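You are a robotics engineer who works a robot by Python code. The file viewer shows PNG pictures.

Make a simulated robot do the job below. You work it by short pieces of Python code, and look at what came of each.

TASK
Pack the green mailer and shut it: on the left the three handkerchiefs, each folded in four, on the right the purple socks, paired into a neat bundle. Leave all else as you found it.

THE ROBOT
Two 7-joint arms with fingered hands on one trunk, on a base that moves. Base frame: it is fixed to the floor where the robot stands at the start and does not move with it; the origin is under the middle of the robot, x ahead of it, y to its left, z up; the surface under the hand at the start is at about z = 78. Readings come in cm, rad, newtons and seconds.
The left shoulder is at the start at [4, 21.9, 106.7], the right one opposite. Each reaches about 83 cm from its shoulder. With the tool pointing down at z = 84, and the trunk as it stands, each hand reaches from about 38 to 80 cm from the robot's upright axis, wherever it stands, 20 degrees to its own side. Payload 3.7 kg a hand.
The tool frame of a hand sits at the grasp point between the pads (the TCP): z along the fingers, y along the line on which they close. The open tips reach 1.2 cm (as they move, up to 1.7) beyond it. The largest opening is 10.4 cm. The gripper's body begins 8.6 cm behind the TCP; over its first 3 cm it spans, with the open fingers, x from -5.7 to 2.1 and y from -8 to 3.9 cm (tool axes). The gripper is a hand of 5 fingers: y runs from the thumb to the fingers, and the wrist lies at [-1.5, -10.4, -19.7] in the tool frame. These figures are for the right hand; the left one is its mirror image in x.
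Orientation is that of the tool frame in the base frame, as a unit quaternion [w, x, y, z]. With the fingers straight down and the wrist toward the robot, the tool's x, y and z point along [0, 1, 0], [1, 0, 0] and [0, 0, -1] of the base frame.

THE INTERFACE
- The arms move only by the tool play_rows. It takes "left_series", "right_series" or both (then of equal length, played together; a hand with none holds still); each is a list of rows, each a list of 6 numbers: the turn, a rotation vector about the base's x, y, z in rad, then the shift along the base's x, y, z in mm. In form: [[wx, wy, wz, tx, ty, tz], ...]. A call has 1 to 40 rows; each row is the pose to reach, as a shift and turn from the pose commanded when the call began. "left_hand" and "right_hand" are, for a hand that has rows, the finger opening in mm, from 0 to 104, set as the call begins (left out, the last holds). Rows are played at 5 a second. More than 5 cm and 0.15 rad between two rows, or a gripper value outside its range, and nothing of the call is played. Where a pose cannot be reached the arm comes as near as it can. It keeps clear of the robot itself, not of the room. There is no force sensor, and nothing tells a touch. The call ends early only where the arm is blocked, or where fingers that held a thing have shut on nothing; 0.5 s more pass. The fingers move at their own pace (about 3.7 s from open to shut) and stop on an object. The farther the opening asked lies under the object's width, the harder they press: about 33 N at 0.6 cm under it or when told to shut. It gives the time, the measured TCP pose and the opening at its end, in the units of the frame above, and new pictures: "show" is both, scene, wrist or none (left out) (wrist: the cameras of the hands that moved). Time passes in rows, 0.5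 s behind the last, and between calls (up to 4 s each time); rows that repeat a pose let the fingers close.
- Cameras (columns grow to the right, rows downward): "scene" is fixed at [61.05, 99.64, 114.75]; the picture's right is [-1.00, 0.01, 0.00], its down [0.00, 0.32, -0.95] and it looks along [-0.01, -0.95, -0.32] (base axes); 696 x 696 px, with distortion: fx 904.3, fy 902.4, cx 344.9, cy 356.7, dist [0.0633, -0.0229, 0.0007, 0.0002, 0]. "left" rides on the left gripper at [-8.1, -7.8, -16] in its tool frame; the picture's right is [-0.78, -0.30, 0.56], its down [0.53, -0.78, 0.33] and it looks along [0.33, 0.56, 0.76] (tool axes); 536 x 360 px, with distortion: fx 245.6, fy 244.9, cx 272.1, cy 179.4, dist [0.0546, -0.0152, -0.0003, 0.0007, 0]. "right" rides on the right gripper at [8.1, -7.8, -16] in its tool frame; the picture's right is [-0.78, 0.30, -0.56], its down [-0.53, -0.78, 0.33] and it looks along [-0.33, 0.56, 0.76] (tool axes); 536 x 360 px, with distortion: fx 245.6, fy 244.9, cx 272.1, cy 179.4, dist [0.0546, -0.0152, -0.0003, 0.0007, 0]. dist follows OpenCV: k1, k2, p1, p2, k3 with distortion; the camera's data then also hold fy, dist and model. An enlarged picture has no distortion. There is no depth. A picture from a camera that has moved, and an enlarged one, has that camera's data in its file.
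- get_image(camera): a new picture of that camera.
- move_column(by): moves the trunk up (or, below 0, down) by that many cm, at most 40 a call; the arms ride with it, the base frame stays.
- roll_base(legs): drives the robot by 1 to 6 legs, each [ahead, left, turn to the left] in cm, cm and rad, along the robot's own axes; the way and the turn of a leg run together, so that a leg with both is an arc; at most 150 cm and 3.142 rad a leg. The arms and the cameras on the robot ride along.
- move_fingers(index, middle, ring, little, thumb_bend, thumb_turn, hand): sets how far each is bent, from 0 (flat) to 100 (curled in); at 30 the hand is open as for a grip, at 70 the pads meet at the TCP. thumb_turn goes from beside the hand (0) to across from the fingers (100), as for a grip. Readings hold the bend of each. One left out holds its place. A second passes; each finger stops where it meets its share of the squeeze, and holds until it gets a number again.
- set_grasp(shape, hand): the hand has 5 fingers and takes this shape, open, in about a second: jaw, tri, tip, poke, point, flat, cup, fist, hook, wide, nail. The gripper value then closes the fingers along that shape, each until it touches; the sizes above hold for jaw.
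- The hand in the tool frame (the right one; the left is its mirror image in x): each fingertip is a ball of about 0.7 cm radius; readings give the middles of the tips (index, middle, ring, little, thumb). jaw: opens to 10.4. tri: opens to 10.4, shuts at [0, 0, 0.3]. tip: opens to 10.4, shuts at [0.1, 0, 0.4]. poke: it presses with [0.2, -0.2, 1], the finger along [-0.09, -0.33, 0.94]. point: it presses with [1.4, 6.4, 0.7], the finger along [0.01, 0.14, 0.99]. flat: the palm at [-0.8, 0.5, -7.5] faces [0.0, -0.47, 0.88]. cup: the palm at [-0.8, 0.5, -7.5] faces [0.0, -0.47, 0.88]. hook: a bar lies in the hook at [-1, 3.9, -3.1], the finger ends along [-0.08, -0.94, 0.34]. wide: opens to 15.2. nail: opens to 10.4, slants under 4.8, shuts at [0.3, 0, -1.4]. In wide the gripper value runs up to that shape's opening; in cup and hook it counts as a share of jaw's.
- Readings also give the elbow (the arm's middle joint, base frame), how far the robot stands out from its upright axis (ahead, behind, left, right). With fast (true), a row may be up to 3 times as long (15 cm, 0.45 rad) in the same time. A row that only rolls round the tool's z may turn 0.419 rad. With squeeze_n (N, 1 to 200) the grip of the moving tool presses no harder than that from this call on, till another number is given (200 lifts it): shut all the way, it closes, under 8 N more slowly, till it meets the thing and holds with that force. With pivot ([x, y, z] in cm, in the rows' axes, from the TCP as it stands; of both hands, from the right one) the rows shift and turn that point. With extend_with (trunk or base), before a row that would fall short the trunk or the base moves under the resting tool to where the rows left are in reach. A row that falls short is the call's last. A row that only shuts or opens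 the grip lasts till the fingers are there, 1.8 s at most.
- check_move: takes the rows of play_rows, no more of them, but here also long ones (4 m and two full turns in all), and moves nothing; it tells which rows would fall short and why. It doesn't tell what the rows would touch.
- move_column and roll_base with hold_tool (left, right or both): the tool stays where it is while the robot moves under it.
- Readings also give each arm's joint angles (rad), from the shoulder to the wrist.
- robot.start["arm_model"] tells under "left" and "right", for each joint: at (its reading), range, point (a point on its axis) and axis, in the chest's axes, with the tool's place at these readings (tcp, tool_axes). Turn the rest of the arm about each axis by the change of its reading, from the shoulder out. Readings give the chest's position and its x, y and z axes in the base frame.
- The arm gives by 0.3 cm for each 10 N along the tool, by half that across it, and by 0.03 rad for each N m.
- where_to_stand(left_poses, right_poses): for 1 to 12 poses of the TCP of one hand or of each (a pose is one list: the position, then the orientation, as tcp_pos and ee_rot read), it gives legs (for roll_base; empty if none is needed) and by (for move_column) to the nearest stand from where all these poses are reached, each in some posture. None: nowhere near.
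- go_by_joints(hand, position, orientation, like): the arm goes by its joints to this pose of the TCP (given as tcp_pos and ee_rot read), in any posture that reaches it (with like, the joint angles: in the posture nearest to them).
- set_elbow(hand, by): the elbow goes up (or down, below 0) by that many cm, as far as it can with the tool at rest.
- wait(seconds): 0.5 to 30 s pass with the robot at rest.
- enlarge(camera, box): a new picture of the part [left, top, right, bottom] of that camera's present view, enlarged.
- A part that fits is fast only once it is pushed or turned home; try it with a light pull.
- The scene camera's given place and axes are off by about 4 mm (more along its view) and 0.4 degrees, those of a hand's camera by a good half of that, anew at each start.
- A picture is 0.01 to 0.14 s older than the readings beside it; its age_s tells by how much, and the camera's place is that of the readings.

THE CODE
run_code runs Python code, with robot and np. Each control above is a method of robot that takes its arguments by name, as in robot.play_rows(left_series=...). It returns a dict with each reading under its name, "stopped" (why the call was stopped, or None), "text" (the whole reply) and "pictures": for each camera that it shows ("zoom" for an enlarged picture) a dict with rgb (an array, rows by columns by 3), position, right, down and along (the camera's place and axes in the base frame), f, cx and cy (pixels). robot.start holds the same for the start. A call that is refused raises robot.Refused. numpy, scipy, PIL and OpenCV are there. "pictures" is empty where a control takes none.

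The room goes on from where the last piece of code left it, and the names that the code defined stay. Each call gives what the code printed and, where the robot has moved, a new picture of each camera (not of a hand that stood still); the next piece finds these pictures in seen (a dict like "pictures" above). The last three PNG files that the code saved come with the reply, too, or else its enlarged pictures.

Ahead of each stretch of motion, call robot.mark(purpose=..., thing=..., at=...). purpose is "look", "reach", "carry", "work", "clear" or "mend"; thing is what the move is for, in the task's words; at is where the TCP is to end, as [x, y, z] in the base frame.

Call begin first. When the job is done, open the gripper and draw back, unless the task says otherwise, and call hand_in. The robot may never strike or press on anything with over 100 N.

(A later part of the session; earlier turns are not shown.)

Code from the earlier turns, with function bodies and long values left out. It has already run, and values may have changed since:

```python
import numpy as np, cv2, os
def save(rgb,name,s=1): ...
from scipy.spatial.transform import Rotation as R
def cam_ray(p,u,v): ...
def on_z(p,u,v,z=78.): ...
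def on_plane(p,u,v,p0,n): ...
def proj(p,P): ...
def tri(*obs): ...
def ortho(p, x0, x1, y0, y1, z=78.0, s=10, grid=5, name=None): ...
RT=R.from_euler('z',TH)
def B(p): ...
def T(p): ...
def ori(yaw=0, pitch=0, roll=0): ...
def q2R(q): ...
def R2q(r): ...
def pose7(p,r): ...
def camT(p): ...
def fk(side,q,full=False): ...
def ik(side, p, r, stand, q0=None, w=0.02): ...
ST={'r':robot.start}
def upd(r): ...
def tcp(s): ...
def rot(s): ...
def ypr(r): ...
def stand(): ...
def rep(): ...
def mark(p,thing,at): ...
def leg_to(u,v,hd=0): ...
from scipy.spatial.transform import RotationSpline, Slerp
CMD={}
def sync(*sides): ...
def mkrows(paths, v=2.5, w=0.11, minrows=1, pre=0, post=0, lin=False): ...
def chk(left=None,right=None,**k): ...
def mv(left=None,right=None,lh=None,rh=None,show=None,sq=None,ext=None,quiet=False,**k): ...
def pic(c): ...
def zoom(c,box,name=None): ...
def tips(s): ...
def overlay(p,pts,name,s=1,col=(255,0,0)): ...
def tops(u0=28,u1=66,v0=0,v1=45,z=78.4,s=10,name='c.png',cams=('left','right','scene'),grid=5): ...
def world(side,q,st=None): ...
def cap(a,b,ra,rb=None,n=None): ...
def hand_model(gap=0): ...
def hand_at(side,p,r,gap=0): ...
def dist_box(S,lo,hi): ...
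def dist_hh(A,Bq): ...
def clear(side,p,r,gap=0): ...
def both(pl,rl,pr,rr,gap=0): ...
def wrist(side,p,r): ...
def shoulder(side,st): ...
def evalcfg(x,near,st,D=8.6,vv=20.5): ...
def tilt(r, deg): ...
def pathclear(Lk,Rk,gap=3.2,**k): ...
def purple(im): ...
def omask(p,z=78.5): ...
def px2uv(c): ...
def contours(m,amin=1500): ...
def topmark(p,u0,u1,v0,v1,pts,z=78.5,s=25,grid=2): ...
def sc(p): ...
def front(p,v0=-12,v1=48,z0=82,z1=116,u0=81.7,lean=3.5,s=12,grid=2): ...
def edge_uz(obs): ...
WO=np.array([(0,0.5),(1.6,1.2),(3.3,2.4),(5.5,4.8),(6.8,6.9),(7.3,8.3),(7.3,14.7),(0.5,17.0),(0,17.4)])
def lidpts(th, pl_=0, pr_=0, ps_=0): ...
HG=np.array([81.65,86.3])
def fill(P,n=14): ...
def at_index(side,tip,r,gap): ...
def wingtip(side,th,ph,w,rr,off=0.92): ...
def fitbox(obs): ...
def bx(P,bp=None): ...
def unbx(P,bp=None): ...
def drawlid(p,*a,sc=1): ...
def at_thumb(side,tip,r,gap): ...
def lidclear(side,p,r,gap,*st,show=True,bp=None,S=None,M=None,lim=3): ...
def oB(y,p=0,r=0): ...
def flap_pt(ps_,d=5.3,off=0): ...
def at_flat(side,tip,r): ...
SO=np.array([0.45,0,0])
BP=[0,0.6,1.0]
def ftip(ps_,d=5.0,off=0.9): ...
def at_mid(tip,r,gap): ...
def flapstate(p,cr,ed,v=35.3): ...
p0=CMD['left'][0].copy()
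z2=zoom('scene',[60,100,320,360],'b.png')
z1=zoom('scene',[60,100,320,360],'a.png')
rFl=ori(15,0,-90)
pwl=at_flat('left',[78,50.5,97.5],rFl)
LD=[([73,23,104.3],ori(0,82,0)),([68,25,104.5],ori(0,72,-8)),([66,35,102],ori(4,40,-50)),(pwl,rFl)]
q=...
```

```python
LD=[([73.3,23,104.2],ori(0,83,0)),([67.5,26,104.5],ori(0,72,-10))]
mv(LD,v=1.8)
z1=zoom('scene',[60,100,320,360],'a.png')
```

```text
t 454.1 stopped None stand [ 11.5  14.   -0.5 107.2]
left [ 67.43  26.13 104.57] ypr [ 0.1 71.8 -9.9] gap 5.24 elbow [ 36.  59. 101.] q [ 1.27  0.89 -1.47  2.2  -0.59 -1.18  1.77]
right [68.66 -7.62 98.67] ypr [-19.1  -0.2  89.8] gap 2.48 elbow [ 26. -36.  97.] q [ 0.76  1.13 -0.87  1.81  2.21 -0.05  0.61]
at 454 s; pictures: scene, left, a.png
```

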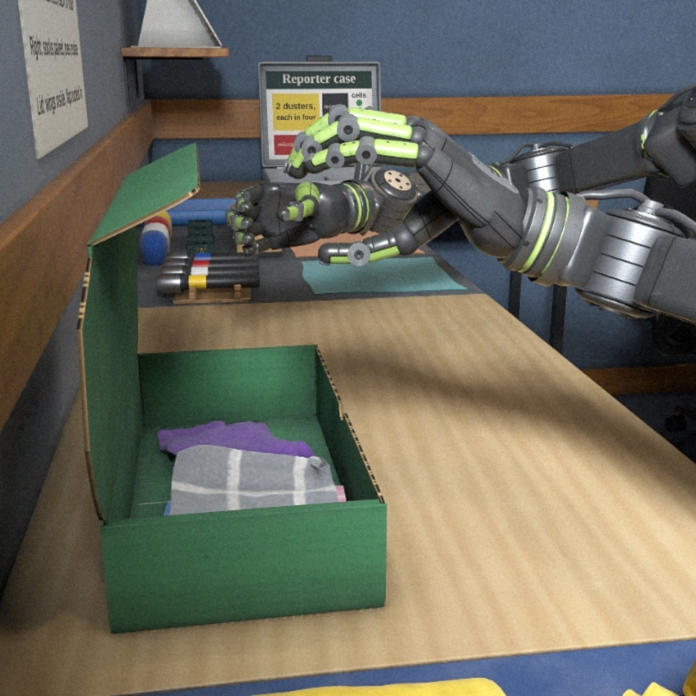

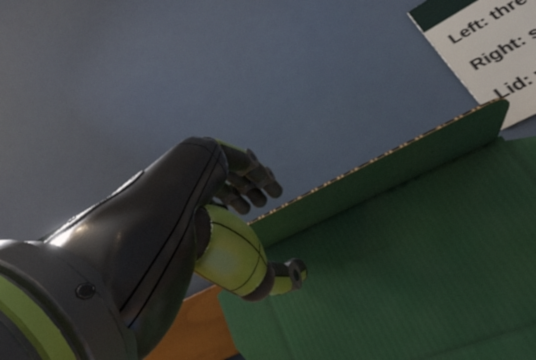

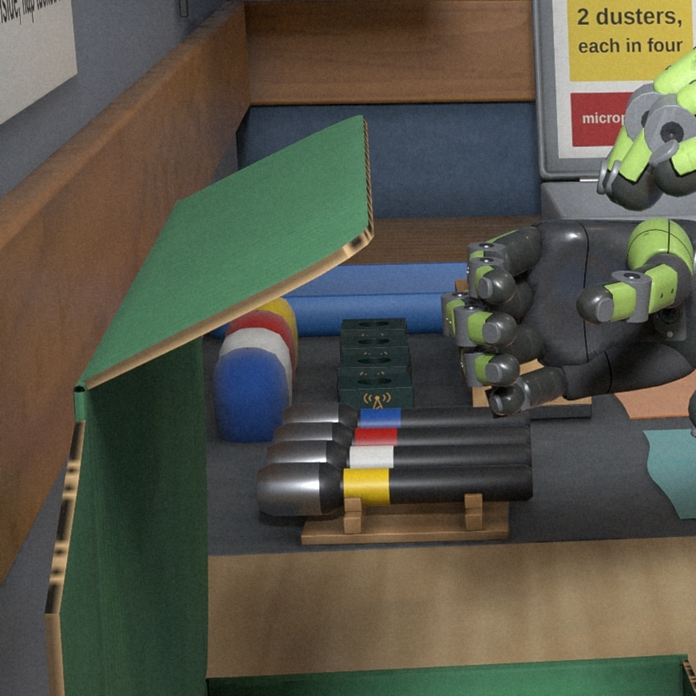

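```python
flapstate(z1,(85,388),(370,232))
mark('reach','lid of the green mailer (hinge crease)',[73,19,104])
for s in ('left','right'):
    r=upd(robot.set_grasp(shape='flat',hand=s))
print(ST['r']['left_fingertips'],ST['r']['left_bend'],ST['r']['right_fingertips']); rep()
z1=zoom('scene',[150,40,450,340],'a.png')
```

```text
crease [ 81.9  35.3 104. ] theta 1.3 psi_abs 62.8
[[-1.17, 9.52, -2.42], [1.08, 10.58, -2.05], [3.33, 9.81, -2.45], [5.52, 7.62, -3.6], [-4.04, 5.67, -4.67]] [0.0, 1.0, 0.0, 0.0, 70.0, 0.0] [[1.12, 9.34, -2.15], [-1.05, 10.24, -1.58], [-3.24, 9.26, -1.89], [-5.4, 6.99, -3.01], [4.56, 5.29, -4.57]]
t 455.9 stopped None stand [ 11.5  14.   -0.5 107.2]
left [ 67.42  26.12 104.56] ypr [ 0.1 71.8 -9.9] gap 9.6 elbow [ 36.  59. 101.] q [ 1.27  0.89 -1.47  2.2  -0.59 -1.18  1.77]
right [68.64 -7.62 98.69] ypr [-19.1  -0.2  89.8] gap 9.6 elbow [ 26. -36.  97.] q [ 0.76  1.13 -0.87  1.81  2.21 -0.05  0.61]
at 456 s; pictures: scene, right, left, a.png
```

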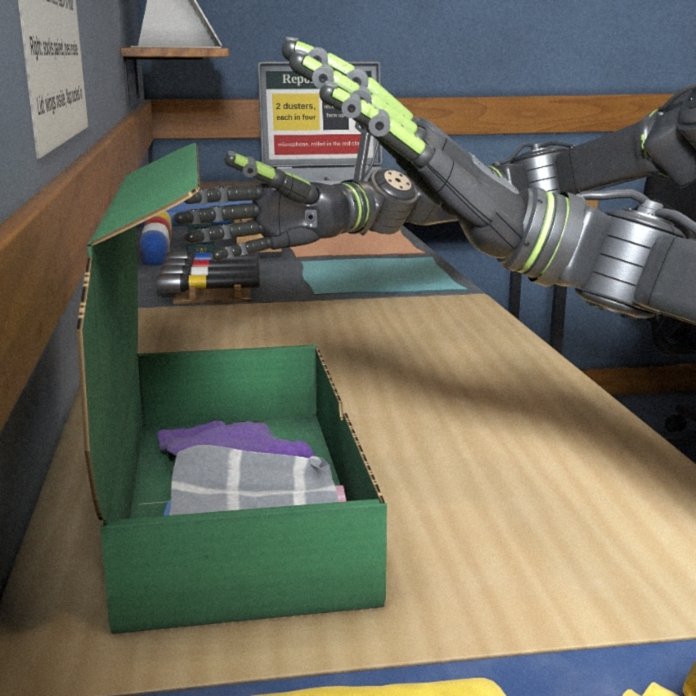

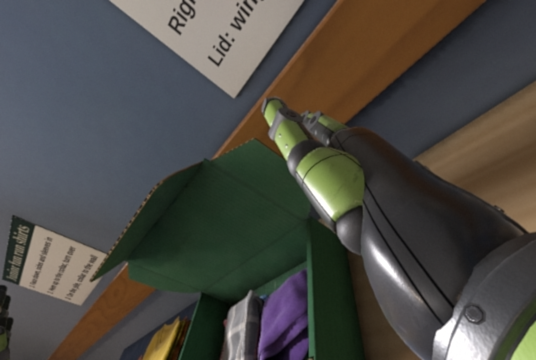

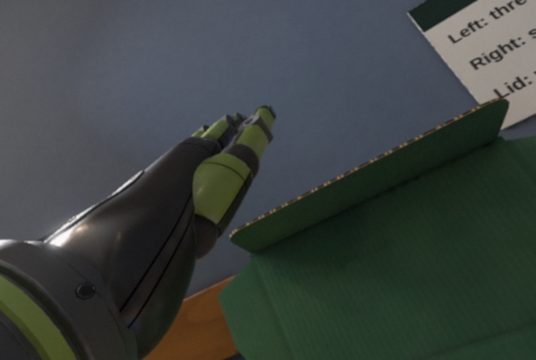

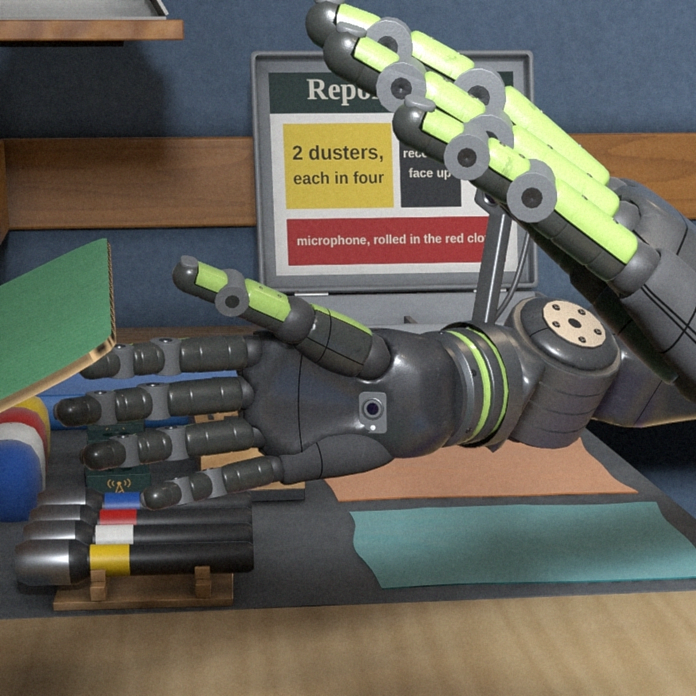

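```python
def flat_model(tp=None):
    S=[]; tp=tp or [(1.15,9.5,-2.4),(-1.08,10.55,-2.05),(-3.3,9.8,-2.45),(-5.5,7.6,-3.6),(4.3,5.6,-4.65)]
    for t,(xm,my,mz) in zip(tp,((0.9,2.7,-7.4),(-1.0,3.2,-7.6),(-2.8,2.8,-7.5),(-4.5,2.0,-7.2))):
        S+=cap(list(t),[xm,my,mz],.72,.95)+cap([xm,my,mz],[-1.5+(xm+1.8)*.75,-3.5,-11.5],1.1,1.7)
    S+=cap(list(tp[4]),[2.3,0,-7.3],.75,1.2)+cap([2.3,0,-7.3],[.9,-3.4,-8.5],1.3,1.5)
    S+=cap([-1.5,-5.5,-13.2],[-1.5,-7,-15.4],3.3,3.6,3)+[np.array([-1.5,-10.4,-19.7,5.0])]
    S+=[np.array([8.4,-8.4,-16.8,2.3])]+cap([8.4,-8.4,-16.8],[1,-10,-19],.6)
    return np.array(S)
def flatclear(side,p,r,*st,tp=None,**k):
    M=flat_model(tp); S=M.copy()
    if side=='left': S[:,0]*=-1
    S[:,:3]=(RT.inv()*r).apply(S[:,:3])+np.array(p,float)
    return lidclear(side,p,r,0,*st,S=S,M=M,**k)
def at_flat(side,tip,r,t=(-1.08,10.55,-2.05)): return np.array(tip,float)-(RT.inv()*r).apply([t[0]*(1 if side=='right' else -1),t[1],t[2]])
BP=[0.3,0.7,1.0]
def corner(th,v=20.5): t=np.radians(th); return np.array([82.35-17.6*np.sin(t),v,86.3+17.6*np.cos(t)])
rD=ori(0,24,0)
def press(th,dz=0): return (at_flat('left',corner(th)+[3.3,0,0.15+dz],rD),rD)
LE=[(at_flat('left',[78,23.5,112.5],ori(0,48,-5)),ori(0,48,-5)),(at_flat('left',[83,20.5,109.5],rD),rD)]
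for p,r in LE: flatclear('left',p,r,1,0,0,62)
LF=[press(a) for a in (11,25,40,55,70,82)]
for (p,r),a in zip(LF,(11,25,40,55,70,82)): flatclear('left',p,r,a,0,0,max(62,82-a)); flatclear('right',*CMD['right'],a,0,0,62,lim=4)
print(chk(LE+LF,None)['text'][:200])
```

```text
left [ 72.4  22.2 103.4] {}
left [ 74.2  19.4 103.3] {'flap': (1.7, [4, 4, -5])}
left [73.5 19.4 97.6] {'panel': (-0.5, [-6, 8, -4]), 'flap': (-0.9, [4, 3, -6])}
right [68.6 -7.7 98.6] {}
left [69.4 19.4 96.2] {'panel': (-0.5, [-6, 8, -4]), 'flap': (-0.9, [3, 1, -7])}
right [68.6 -7.7 98.6] {}
left [65.5 19.4 93.8] {'panel': (-0.5, [-6, 8, -4]), 'flap': (-0.5, [-6, 8, -4])}
right [68.6 -7.7 98.6] {}
left [62.4 19.4 90.4] {'panel': (-0.5, [-6, 8, -4]), 'flap': (-0.5, [-6, 8, -4])}
right [68.6 -7.7 98.6] {}
left [60.3 19.4 86.3] {'panel': (-0.5, [-6, 8, -4]), 'flap': (-0.5, [-6, 8, -4])}
right [68.6 -7.7 98.6] {}
left [59.4 19.4 82.7] {'panel': (-0.5, [-6, 8, -4]), 'flap': (-0.5, [-6, 8, -4]), 'front': (2.1, [-6, 8, -4])}
right [68.6 -7.7 98.6] {}
20 rows: every row is in reach
left fingertips at the last pose, as now bent (base frame): [[63.7, 28.0, 88.9], [64.4, 30.5, 88.9], [63.2, 32.5, 89.0], [60.4, 34.3, 89.2], [59.7, 24.5, 89.4]]
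every row is in reach
left fingertips at the last pose, as now bent (base frame): [[63.7, 28.0, 88.9], [64.4, 30.5, 88.9], [63.2, 32.5, 89.0], [60.4, 34.3, 89.2], [59.7, 24.5, 89.4]]
at 456 s; pictures: scene
```

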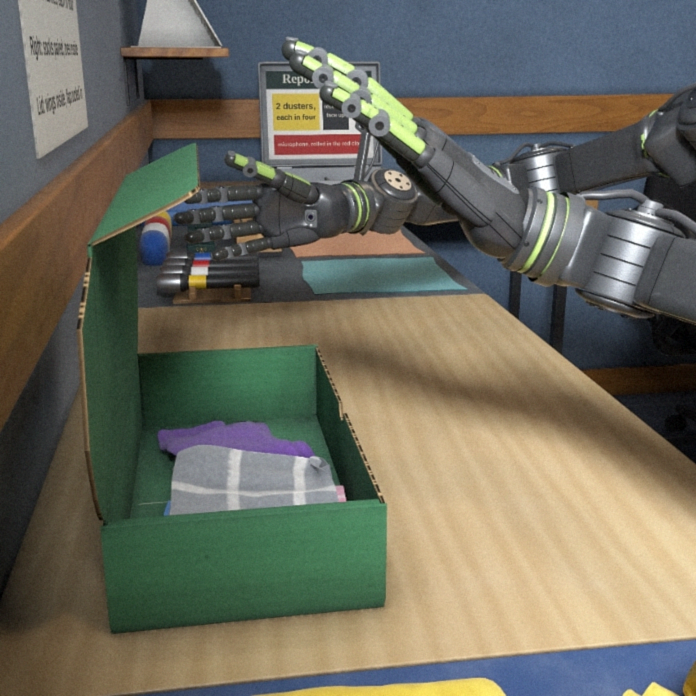

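```python
mv(LE,v=2.5,quiet=True)
mark('work','lid of the green mailer (break the hinge crease)',LF[-1][0])
mv([(at_flat('left',[82.8,20.5,105.3],rD),rD)]+LF[:3],v=1.5)
z1=zoom('scene',[60,150,460,640],'a.png')
```

```text
t 461.0 stopped None stand [ 11.5  14.   -0.5 107.2]
left [65.5  19.45 94.19] ypr [ 0.3 26.2  0.1] gap 9.6 elbow [ 44.  50. 105.] q [ 1.49  0.55 -1.48  2.06  0.43 -1.56  1.48]
right [68.63 -7.72 98.72] ypr [-19.1  -0.1  90.1] gap 0.0 elbow [ 26. -36.  97.] q [ 0.76  1.12 -0.86  1.8   2.21 -0.05  0.61]
at 461 s; pictures: scene, right, left, a.png
```

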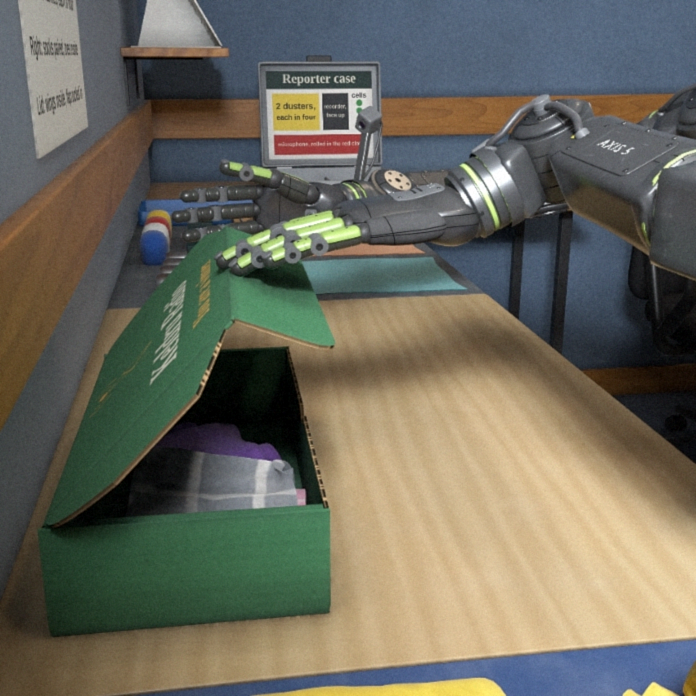

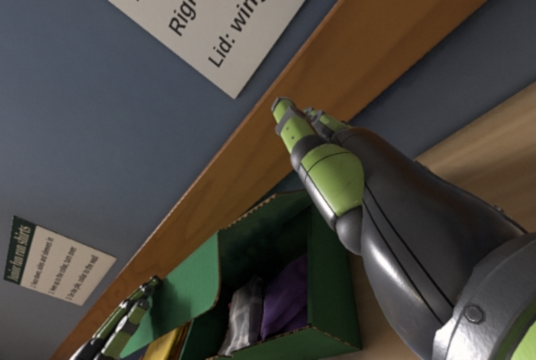

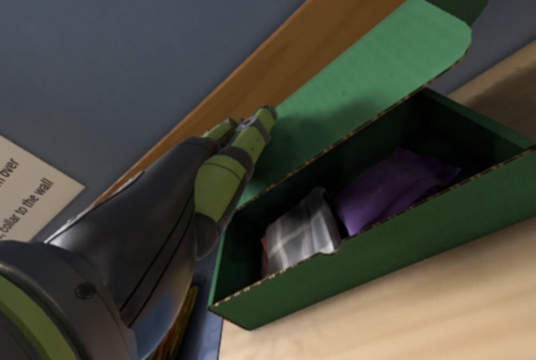

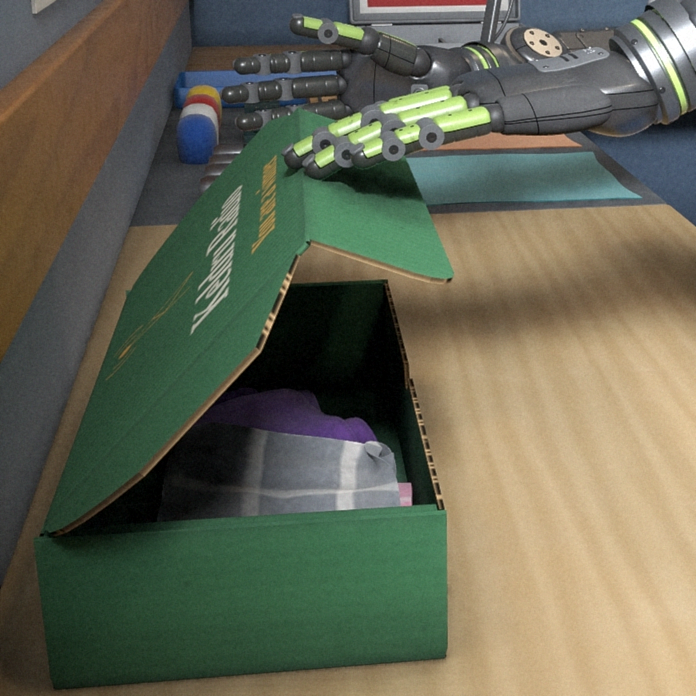

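```python
pS=pic('scene')
BP=fitbox({'FLb':(330,611),'BLb':(50,636),'FLt':(329,508),'BLt':(38,528),'FRt':(289,348)}); print(BP)
z2=zoom('scene',[170,200,370,400],'b.png')
flapstate(z1,(305,243),(453,281))
print(tips('left').round(1), CMD['left'][0].round(2))
pL,pR=pic('left'),pic('right')
save(np.hstack([drawlid(pL,41,0,0,65,sc=1.3),drawlid(pR,41,0,0,65,sc=1.3)]),'a.png')
```

```text
resid [[0.0, 0.1], [-0.1, -0.1], [0.0, -0.0], [-0.0, -0.0], [0.1, 0.0]]
[-1.2, np.float64(4.16), np.float64(0.93)]
crease [74.  35.3 99. ] theta 43.0 psi_abs 107.7
[[ 72.8  18.3 100.1]
 [ 74.   20.5 100.2]
 [ 73.1  22.7 100.1]
 [ 70.7  25.  100.8]
 [ 68.7  15.4 101. ]] [65.53 19.42 93.77]
at 461 s; pictures: b.png, a.png
```

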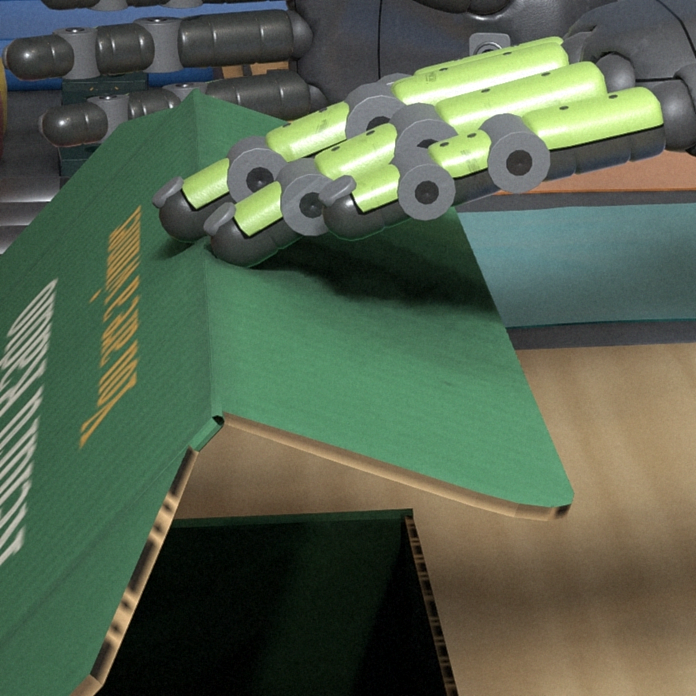

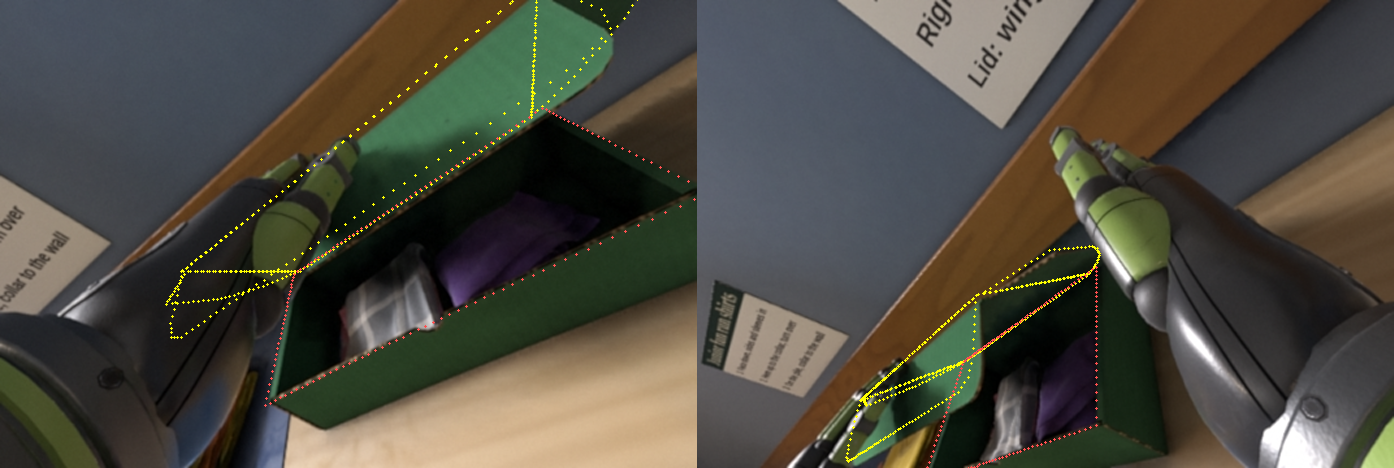

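```python
mark('mend','lid of the green mailer (let it rise, draw the box forward)',at_flat('left',[78.4,20.5,109.5],rD))
LG=[(at_flat('left',t,rD),rD) for t in ([75.2,20.5,101.5],[76.5,20.5,102.9],[78.2,20.5,104.5],[78.4,20.5,106.5],[78.4,20.5,109.5])]
mv(LG,v=1.0)
z1=zoom('scene',[20,110,440,660],'a.png')
```

```text
t 464.4 stopped None stand [ 11.5  14.   -0.5 107.3]
left [ 69.56  19.51 103.36] ypr [ 0.2 24.1 -0.1] gap 0.0 elbow [ 44.  49. 110.] q [ 1.65  0.5  -1.34  1.84  0.68 -1.52  1.27]
right [68.62 -7.65 98.65] ypr [-19.1  -0.1  89.9] gap 0.0 elbow [ 26. -36.  97.] q [ 0.74  1.12 -0.85  1.81  2.21 -0.05  0.61]
at 464 s; pictures: scene, left, a.png
```

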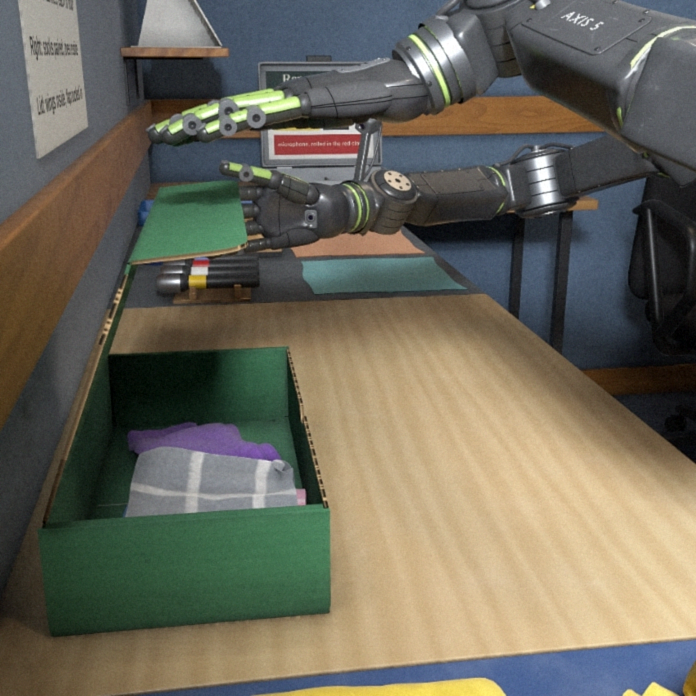

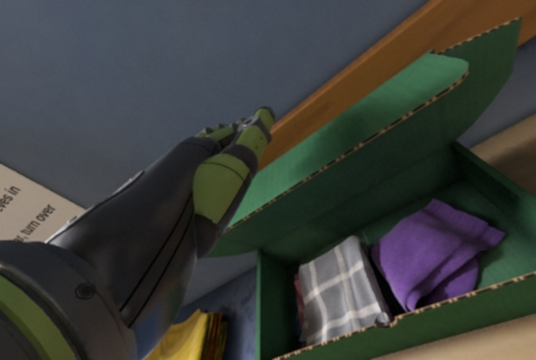

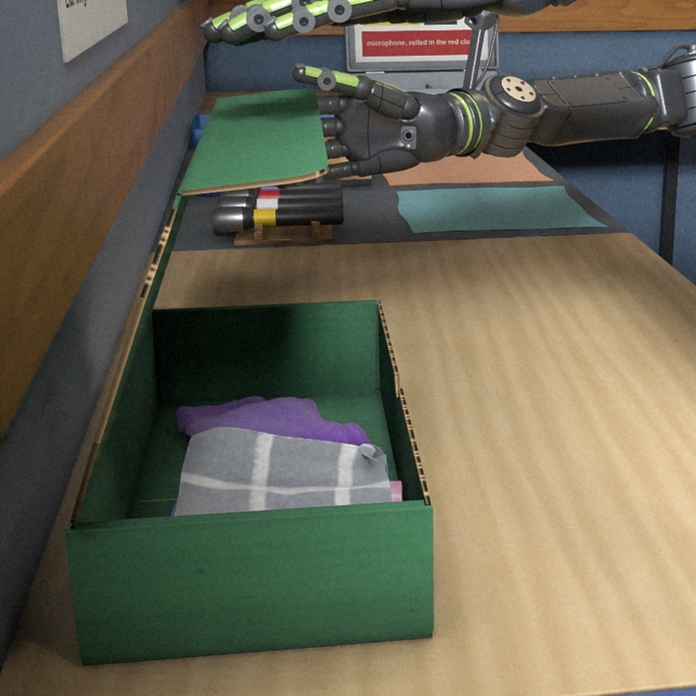

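```python
flapstate(z1,(183,193),(326,172))
pS=pic('scene')
BP=fitbox({'FLb':(330,611),'BLb':(50,636),'FLt':(329,508),'BLt':(38,528),'FRt':(289,348),'BRt':(108,352)}); print(BP)
mark('reach','lid of the green mailer (both wings)',[75,-3,97])
for s in ('left','right'): r=upd(robot.move_fingers(index=12,hand=s))
print(ST['r']['left_fingertips'],ST['r']['left_bend'],ST['r']['right_fingertips'],ST['r']['right_bend'])
pL,pR=pic('left'),pic('right')
save(np.hstack([drawlid(pL,21,0,0,63,sc=1.3),drawlid(pR,21,0,0,63,sc=1.3)]),'a.png')
```

```text
crease [ 79.6  35.3 102.8] theta 20.5 psi_abs 83.4
resid [[0.0, 0.0], [-0.1, -0.3], [0.1, -0.1], [-0.0, -0.2], [0.0, -0.1], [-0.1, 0.6]]
[-1.3, np.float64(4.14), np.float64(0.81)]
[[-0.86, 8.01, -0.85], [1.09, 10.66, -1.88], [3.31, 9.7, -2.38], [5.52, 7.62, -3.6], [-3.96, 5.62, -4.72]] [13.0, 0.0, 0.0, 0.0, 70.0, 0.0] [[1.03, 8.45, -1.17], [-1.09, 10.62, -1.97], [-3.25, 9.74, -2.28], [-5.53, 7.5, -3.76], [4.07, 5.61, -4.74]] [12.0, 0.0, 0.0, 0.0, 70.0, 0.0]
at 466 s; pictures: scene, right, left, a.png
```

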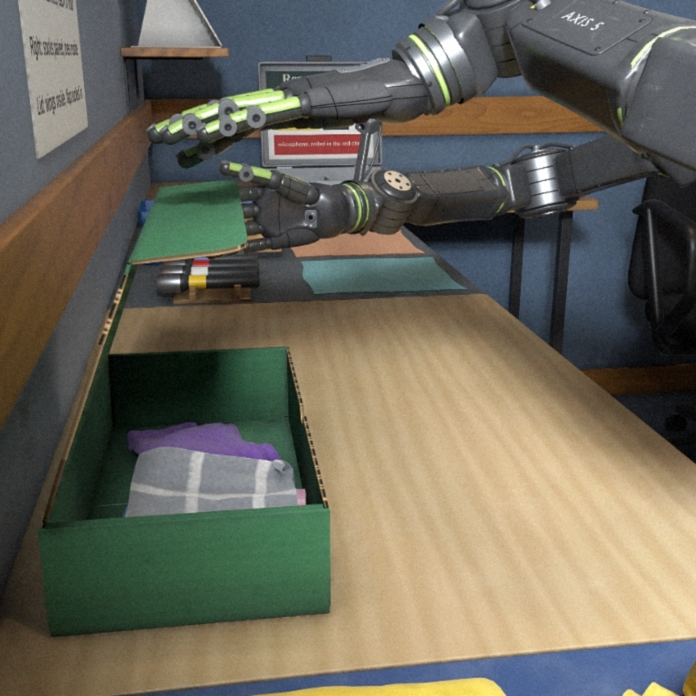

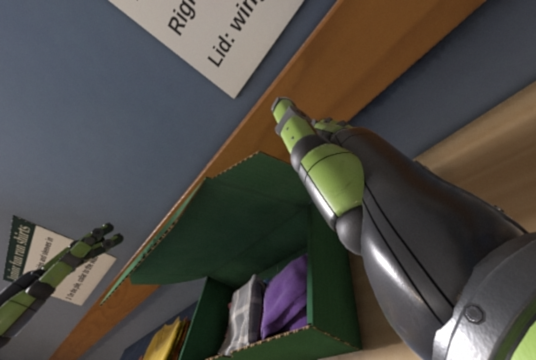

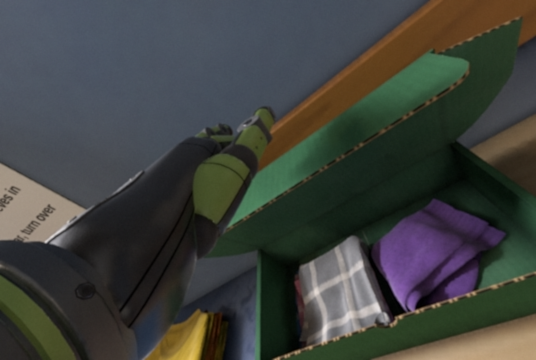

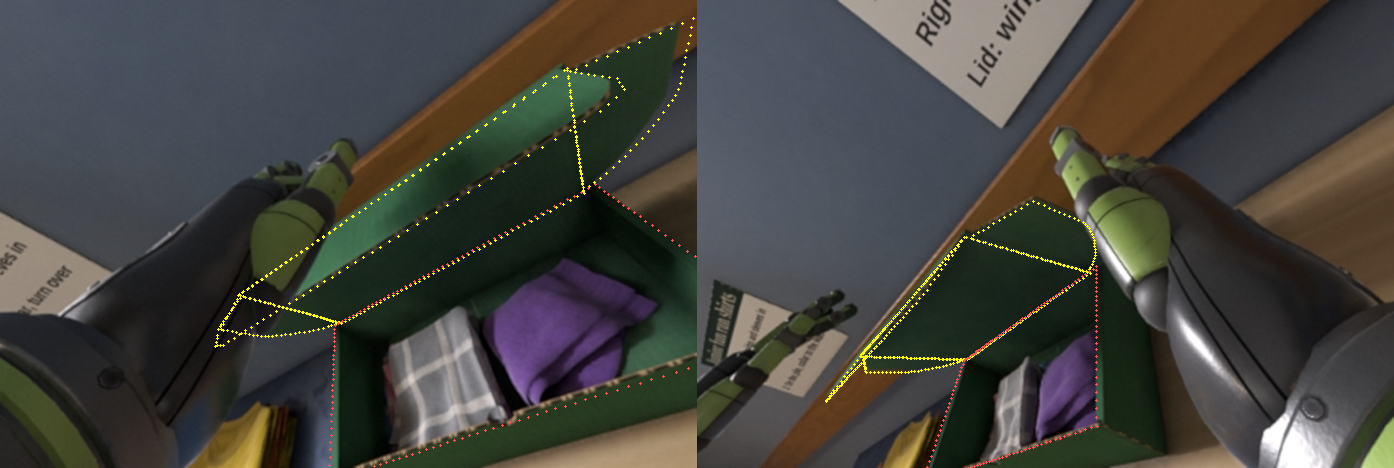

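```python
import inspect
ps=pic('scene'); pl=pic('left'); pr=pic('right')
save(np.hstack([ps['rgb'],drawlid(ps,21,0,0,63)]),'s.png')
save(np.vstack([drawlid(pl,21,0,0,63,sc=2),drawlid(pr,21,0,0,63,sc=2)]),'h.png')
rep(); print(tips('left').round(1)); print(tips('right').round(1))
print(WO)
print({k:v for k,v in ST['r'].items() if 'bend' in k or 'finger' in k})
```

```text
t 466.2 stopped None stand [ 11.5  14.   -0.5 107.3]
left [ 69.56  19.53 103.35] ypr [ 0.2 24.1 -0.1] gap 3.96 elbow [ 44.  49. 110.] q [ 1.65  0.5  -1.34  1.84  0.67 -1.52  1.27]
right [68.62 -7.66 98.66] ypr [-19.1  -0.1  89.9] gap 3.96 elbow [ 26. -36.  97.] q [ 0.74  1.12 -0.85  1.81  2.21 -0.05  0.61]
[[ 76.5  18.7 107.4]
 [ 78.5  20.7 109.4]
 [ 77.4  22.9 109.5]
 [ 75.   25.1 109.7]
 [ 72.8  15.6 110. ]]
[[ 76.2 -11.5  99.7]
 [ 78.  -13.   97.6]
 [ 77.1 -13.   95.4]
 [ 74.5 -13.7  93.1]
 [ 72.4 -14.  102.7]]
[[ 0.   0.5]
 [ 1.6  1.2]
 [ 3.3  2.4]
 [ 5.5  4.8]
 [ 6.8  6.9]
 [ 7.3  8.3]
 [ 7.3 14.7]
 [ 0.5 17. ]
 [ 0.  17.4]]
{'left_finger_gap': 3.96, 'left_bend': [13.0, 0.0, 0.0, 0.0, 70.0, 0.0], 'left_fingertips': [[-0.86, 8.01, -0.85], [1.09, 10.66, -1.88], [3.31, 9.7, -2.38], [5.52, 7.62, -3.6], [-3.96, 5.62, -4.72]], 'right_finger_gap': 3.96, 'right_bend': [12.0, 0.0, 0.0, 0.0, 70.0, 0.0], 'right_fingertips': [[1.03, 8.45, -1.17], [-1.09, 10.62, -1.97], [-3.25, 9.74, -2.28], [-5.53, 7.5, -3.76], [4.07, 5.61, -4.74]]}
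at 466 s; pictures: s.png, h.png
```

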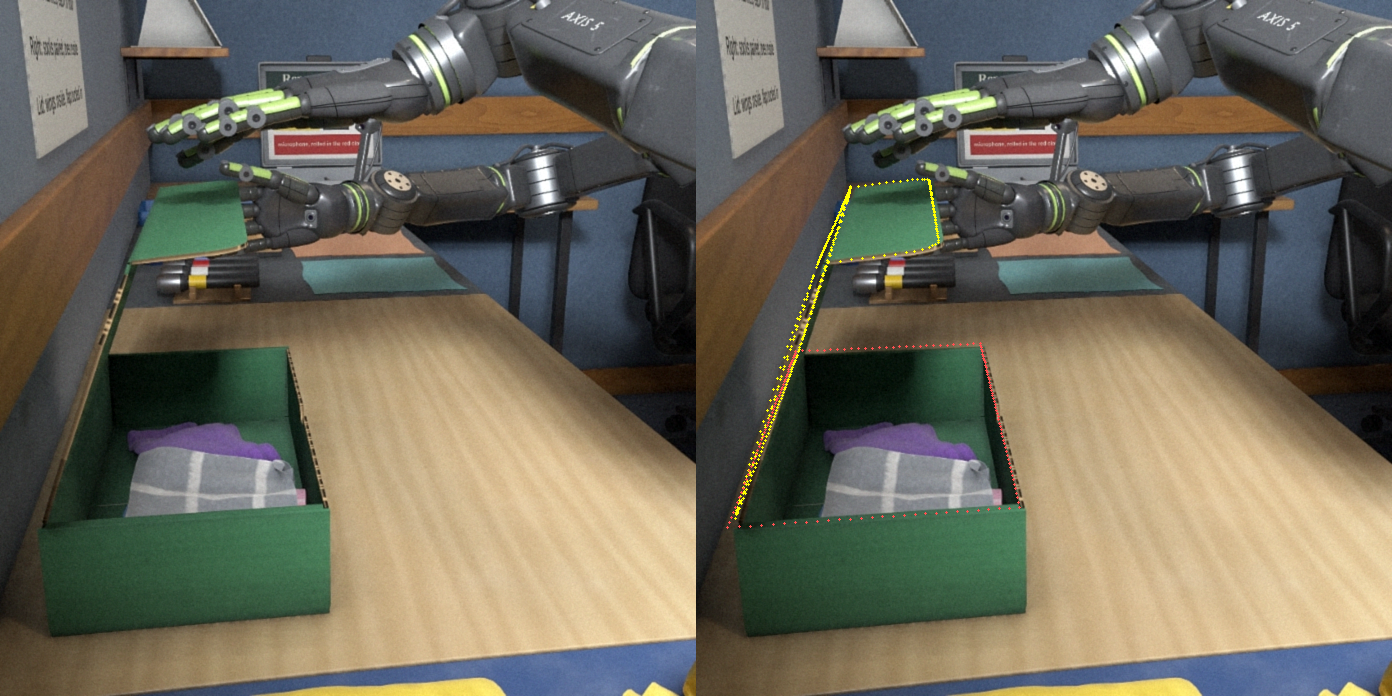

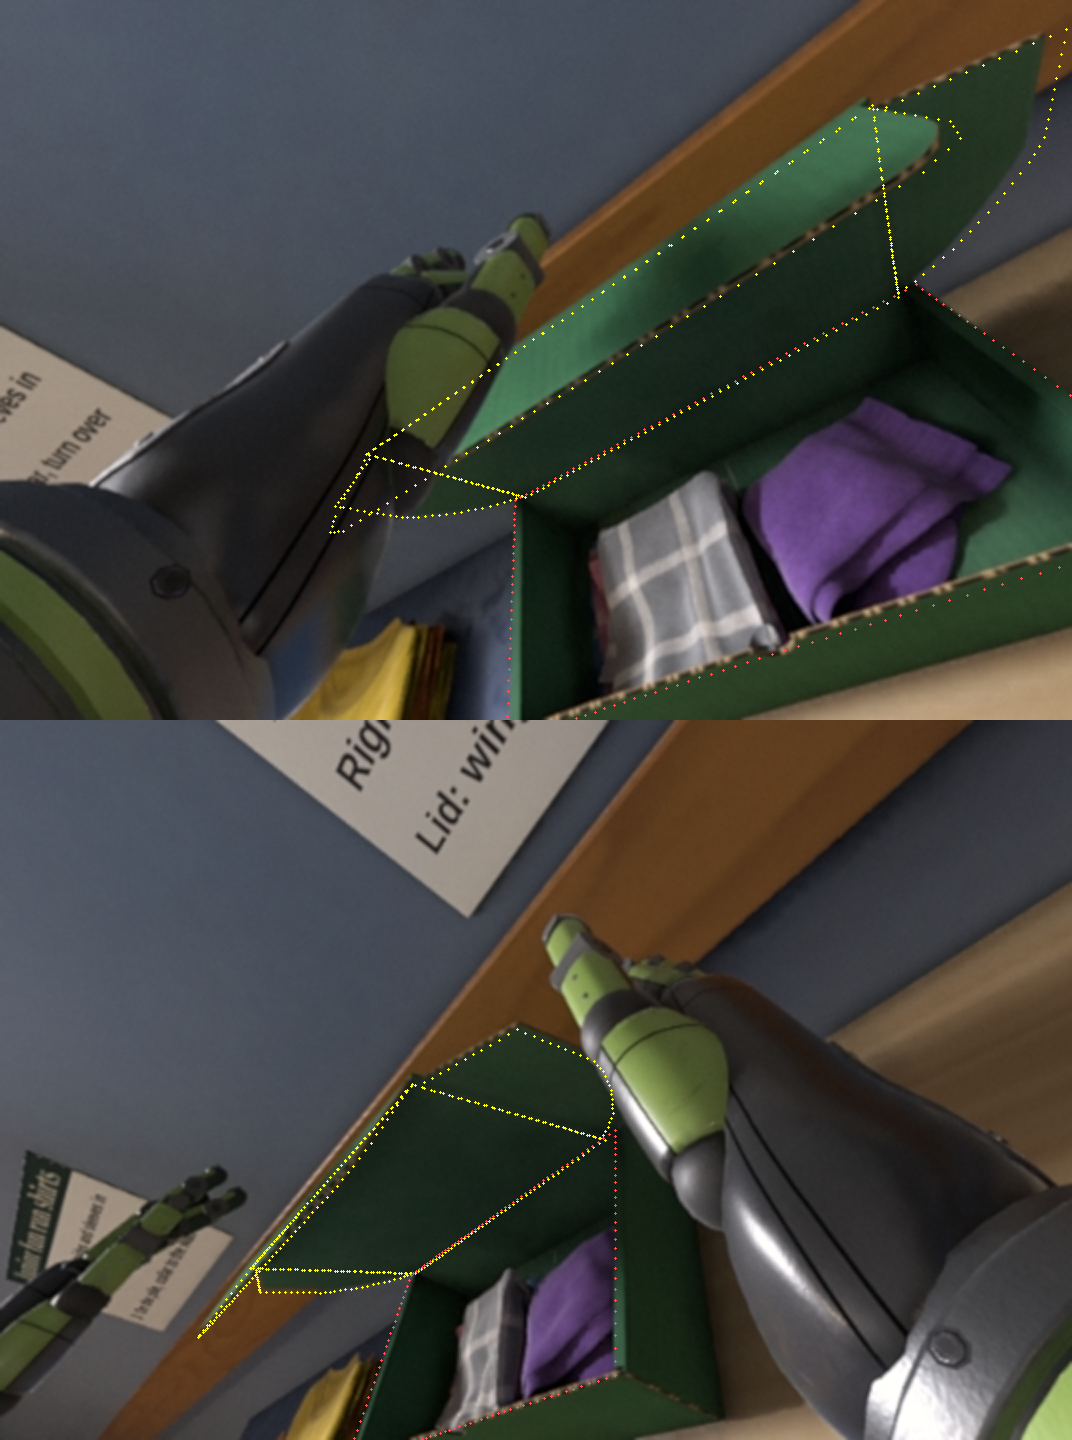

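```python
TPI=[(1.0,8.3,-1.05),(-1.09,10.62,-1.95),(-3.28,9.72,-2.33),(-5.53,7.55,-3.7),(4.05,5.6,-4.73)]
def hs(side,yin=3,pup=5,rin=10):
    s=1 if side=='right' else -1
    base=RT.inv()*ori(-28*s,0,90*s)
    return RT*R.from_euler('z',yin*s+BP[0],degrees=True)*R.from_euler('y',-pup,degrees=True)*R.from_euler('x',-rin*s,degrees=True)*base
def idx_pt(over):
    t=np.array(TPI[0]); k=np.array([0.9,2.7,-7.4]); d=(t-k)/np.linalg.norm(t-k); return t-d*over
def edge(side,th=21,ph=0,rr=13.8,w=7.3): return bx(wingtip(side,th,ph,w,rr,off=0))
print(edge('left').round(2),edge('right').round(2))
def pose_edge(side,out,du=0,dz=0,over=3.0,r=None):
    r=hs(side) if r is None else r
    sg=1 if side=='left' else -1
    c=edge(side)+np.array([du,sg*(0.85+out),dz])
    return at_flat(side,c,r,idx_pt(over)),r
for s in('left','right'):
    for out in (1.5,0):
        p,r=pose_edge(s,out); print(s,p.round(1),ypr(r).round(1))
        flatclear(s,p,r,21,0,0,63,tp=TPI,lim=4)
        M=np.array(TPI)*[(1 if s=='right' else -1),1,1]; print(((RT.inv()*r).apply(M)+p).round(1).tolist())
pL,rL=pose_edge('left',1.5); pR,rR=pose_edge('right',1.5)
mid=Slerp([0,1],R.concatenate([CMD['left'][1],rL]))
Lk=[(np.array([69.5,33,104.5]),mid(0.35)),(pL+[-1.5,2.0,3.0],mid(0.85)),(pL,rL)]
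midR=Slerp([0,1],R.concatenate([CMD['right'][1],rR]))
Rk=[(CMD['right'][0]+(pR-CMD['right'][0])*f,midR(f)) for f in (.33,.7,1)]
chk(Lk,Rk)
def pathclear(side,keys,*st,n=12,tp=TPI,lim=2.0):
    out,_=mkrows({side:keys}); rows=np.array(out[side+'_series'])
    for i,row in enumerate(rows):
        p=CMD[side][0]+T(row[3:]/10); r=R.from_rotvec(row[:3])*CMD[side][1]
        o=flatclear(side,p,r,*st,tp=tp,show=False); k=min(o,key=lambda k:o[k][0]); print(i,p.round(1),k,o[k])
pathclear('left',Lk,21,0,0,63); pathclear('right',Rk,21,0,0,63)
```

```text
[81.39 42.46 99.18] [80.3  -5.32 99.18]
left [77.1 39.5 96.9] [ 23.6   9.1 -83.5]
left [77.1 39.5 96.9] {'wl': (1.2, [1, 7, -2]), 'rail': (0.4, [-1, 11, -2]), 'wall': (2.0, [-1, 11, -2])}
[[84.1, 43.6, 99.3], [86.0, 45.6, 97.7], [85.3, 46.0, 95.4], [83.0, 46.7, 93.1], [79.8, 45.3, 102.3]]
left [77.1 38.  96.9] [ 23.6   9.1 -83.5]
left [77.1 38.  96.9] {'wl': (-0.1, [1, 7, -3]), 'rail': (0.4, [-1, 11, -2]), 'wall': (2.0, [-1, 11, -2])}
[[84.1, 42.1, 99.3], [86.0, 44.1, 97.7], [85.3, 44.5, 95.4], [83.0, 45.2, 93.1], [79.8, 43.8, 102.3]]
right [76.3 -2.2 96.9] [-26.2   9.1  83.5]
right [76.3 -2.2 96.9] {'wr': (1.3, [1, 7, -2]), 'rail': (1.6, [-1, 11, -2]), 'wall': (3.2, [-1, 11, -2])}
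[[83.1, -6.5, 99.3], [84.9, -8.7, 97.7], [84.1, -9.0, 95.4], [81.8, -9.7, 93.1], [78.7, -8.1, 102.3]]
right [76.3 -0.7 96.9] [-26.2   9.1  83.5]
right [76.3 -0.7 96.9] {'wr': (-0.1, [1, 7, -3]), 'rail': (1.6, [-1, 11, -2]), 'wall': (3.2, [-1, 11, -2])}
[[83.1, -5.0, 99.3], [84.9, -7.2, 97.7], [84.1, -7.5, 95.4], [81.8, -8.2, 93.1], [78.7, -6.6, 102.3]]
15 rows: every row is in reach
left fingertips at the last pose, as now bent (base frame): [[76.5, 55.3, 99.2], [78.3, 57.9, 97.7], [77.4, 58.2, 95.5], [75.2, 58.5, 93.1], [72.3, 56.7, 102.3]]
right fingertips at the last pose, as now bent (base frame): [[83.2, 5.7, 99.4], [85.2, 4.0, 97.8], [84.5, 3.6, 95.5], [82.3, 2.6, 93.2], [79.1, 3.7, 102.4]]
0 [ 69.6  20.6 103.6] flap (4.1, [1, 8, -1])
1 [ 69.5  23.1 104. ] flap (4.5, [1, 8, -1])
2 [ 69.5  25.5 104.2] flap (4.9, [1, 8, -1])
3 [ 69.5  28.  104.4] flap (5.0, [-6, 8, -4])
4 [ 69.5  30.5 104.5] flap (5.1, [-6, 8, -4])
5 [ 69.5  32.9 104.5] flap (5.1, [1, 8, -1])
6 [ 69.8  34.6 104.3] flap (4.9, [1, 8, -1])
7 [ 70.7  36.4 103.7] flap (5.1, [1, 8, -1])
8 [ 71.9  38.1 102.9] wl (4.8, [-3, 10, -2])
9 [ 73.2  39.6 101.9] wl (4.3, [-3, 10, -2])
10 [ 74.5  40.8 101. ] rail (3.2, [-1, 11, -2])
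11 [ 75.4  41.4 100.2] rail (2.3, [-1, 11, -2])
12 [76.2 41.5 99. ] rail (1.4, [-1, 11, -2])
13 [77.  40.6 97.4] rail (0.6, [-1, 11, -2])
14 [77.1 39.5 96.9] rail (0.4, [-1, 11, -2])
0 [69.6 -7.  98.4] wr (5.5, [1, 8, -1])
1 [71.5 -5.6 98. ] wr (3.7, [1, 8, -1])
2 [73.4 -4.3 97.5] wr (2.3, [1, 8, -1])
3 [75.3 -2.9 97.1] wr (1.6, [1, 8, -2])
4 [76.3 -2.2 96.9] wr (1.3, [1, 7, -2])
at 466 s; pictures: scene
```

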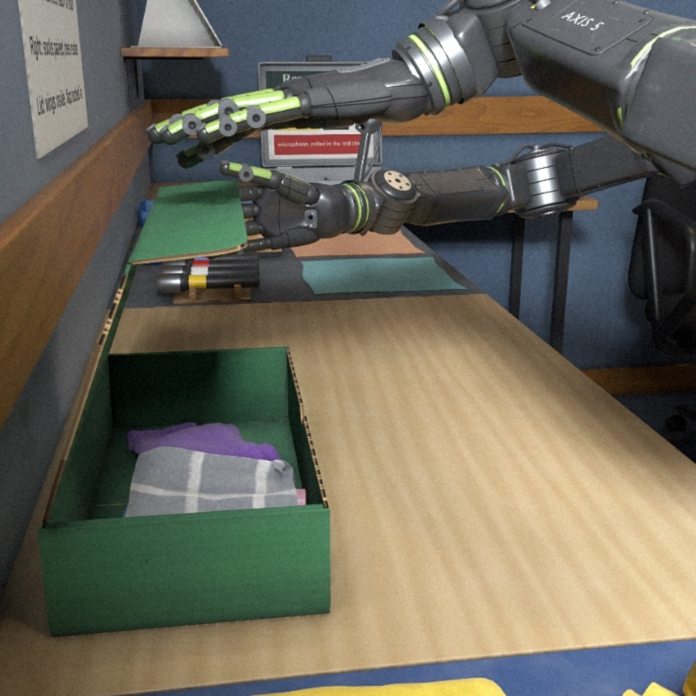

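```python
pL,rL=pose_edge('left',1.5,du=-0.5); pR,rR=pose_edge('right',1.5,du=-0.2)
Lk=[(np.array([69.5,32,104.0]),mid(0.35)),(pL+[-2.0,1.2,2.6],mid(0.83)),(pL,rL)]
Rk=[(CMD['right'][0]+(pR-CMD['right'][0])*f,midR(f)) for f in (.33,.7,1)]
mark('reach','both wings of the mailer lid',pL)
mv(left=Lk,right=Rk,v=3.0,w=0.13)
print(tips('left').round(1)); print(tips('right').round(1))
ps=pic('scene'); pl=pic('left'); pr=pic('right')
save(np.vstack([drawlid(pl,21,0,0,63,sc=2),drawlid(pr,21,0,0,63,sc=2)]),'h.png')
z=zoom('scene',[0,130,300,430],'z.png')
```

```text
t 470.0 stopped None stand [ 11.5  14.   -0.5 107.3]
left [76.6  39.53 96.91] ypr [ 23.7   9.  -83.3] gap 3.96 elbow [30. 60. 94.] q [ 0.74  0.92 -0.66  1.45  2.17 -0.25  0.3 ]
right [76.08 -2.05 96.95] ypr [-26.1   9.2  83.3] gap 3.96 elbow [ 35. -33. 101.] q [ 1.25  0.92 -1.48  1.64  2.4   0.3   0.37]
[[ 83.5  43.4  99.2]
 [ 85.6  45.6  97.7]
 [ 84.7  46.1  95.5]
 [ 82.5  46.7  93.1]
 [ 79.4  45.3 102.2]]
[[ 82.9  -6.6  99.4]
 [ 84.7  -8.6  97.8]
 [ 84.   -8.9  95.6]
 [ 81.5  -9.6  93.2]
 [ 78.5  -8.  102.4]]
at 470 s; pictures: scene, right, left, h.png, z.png
```

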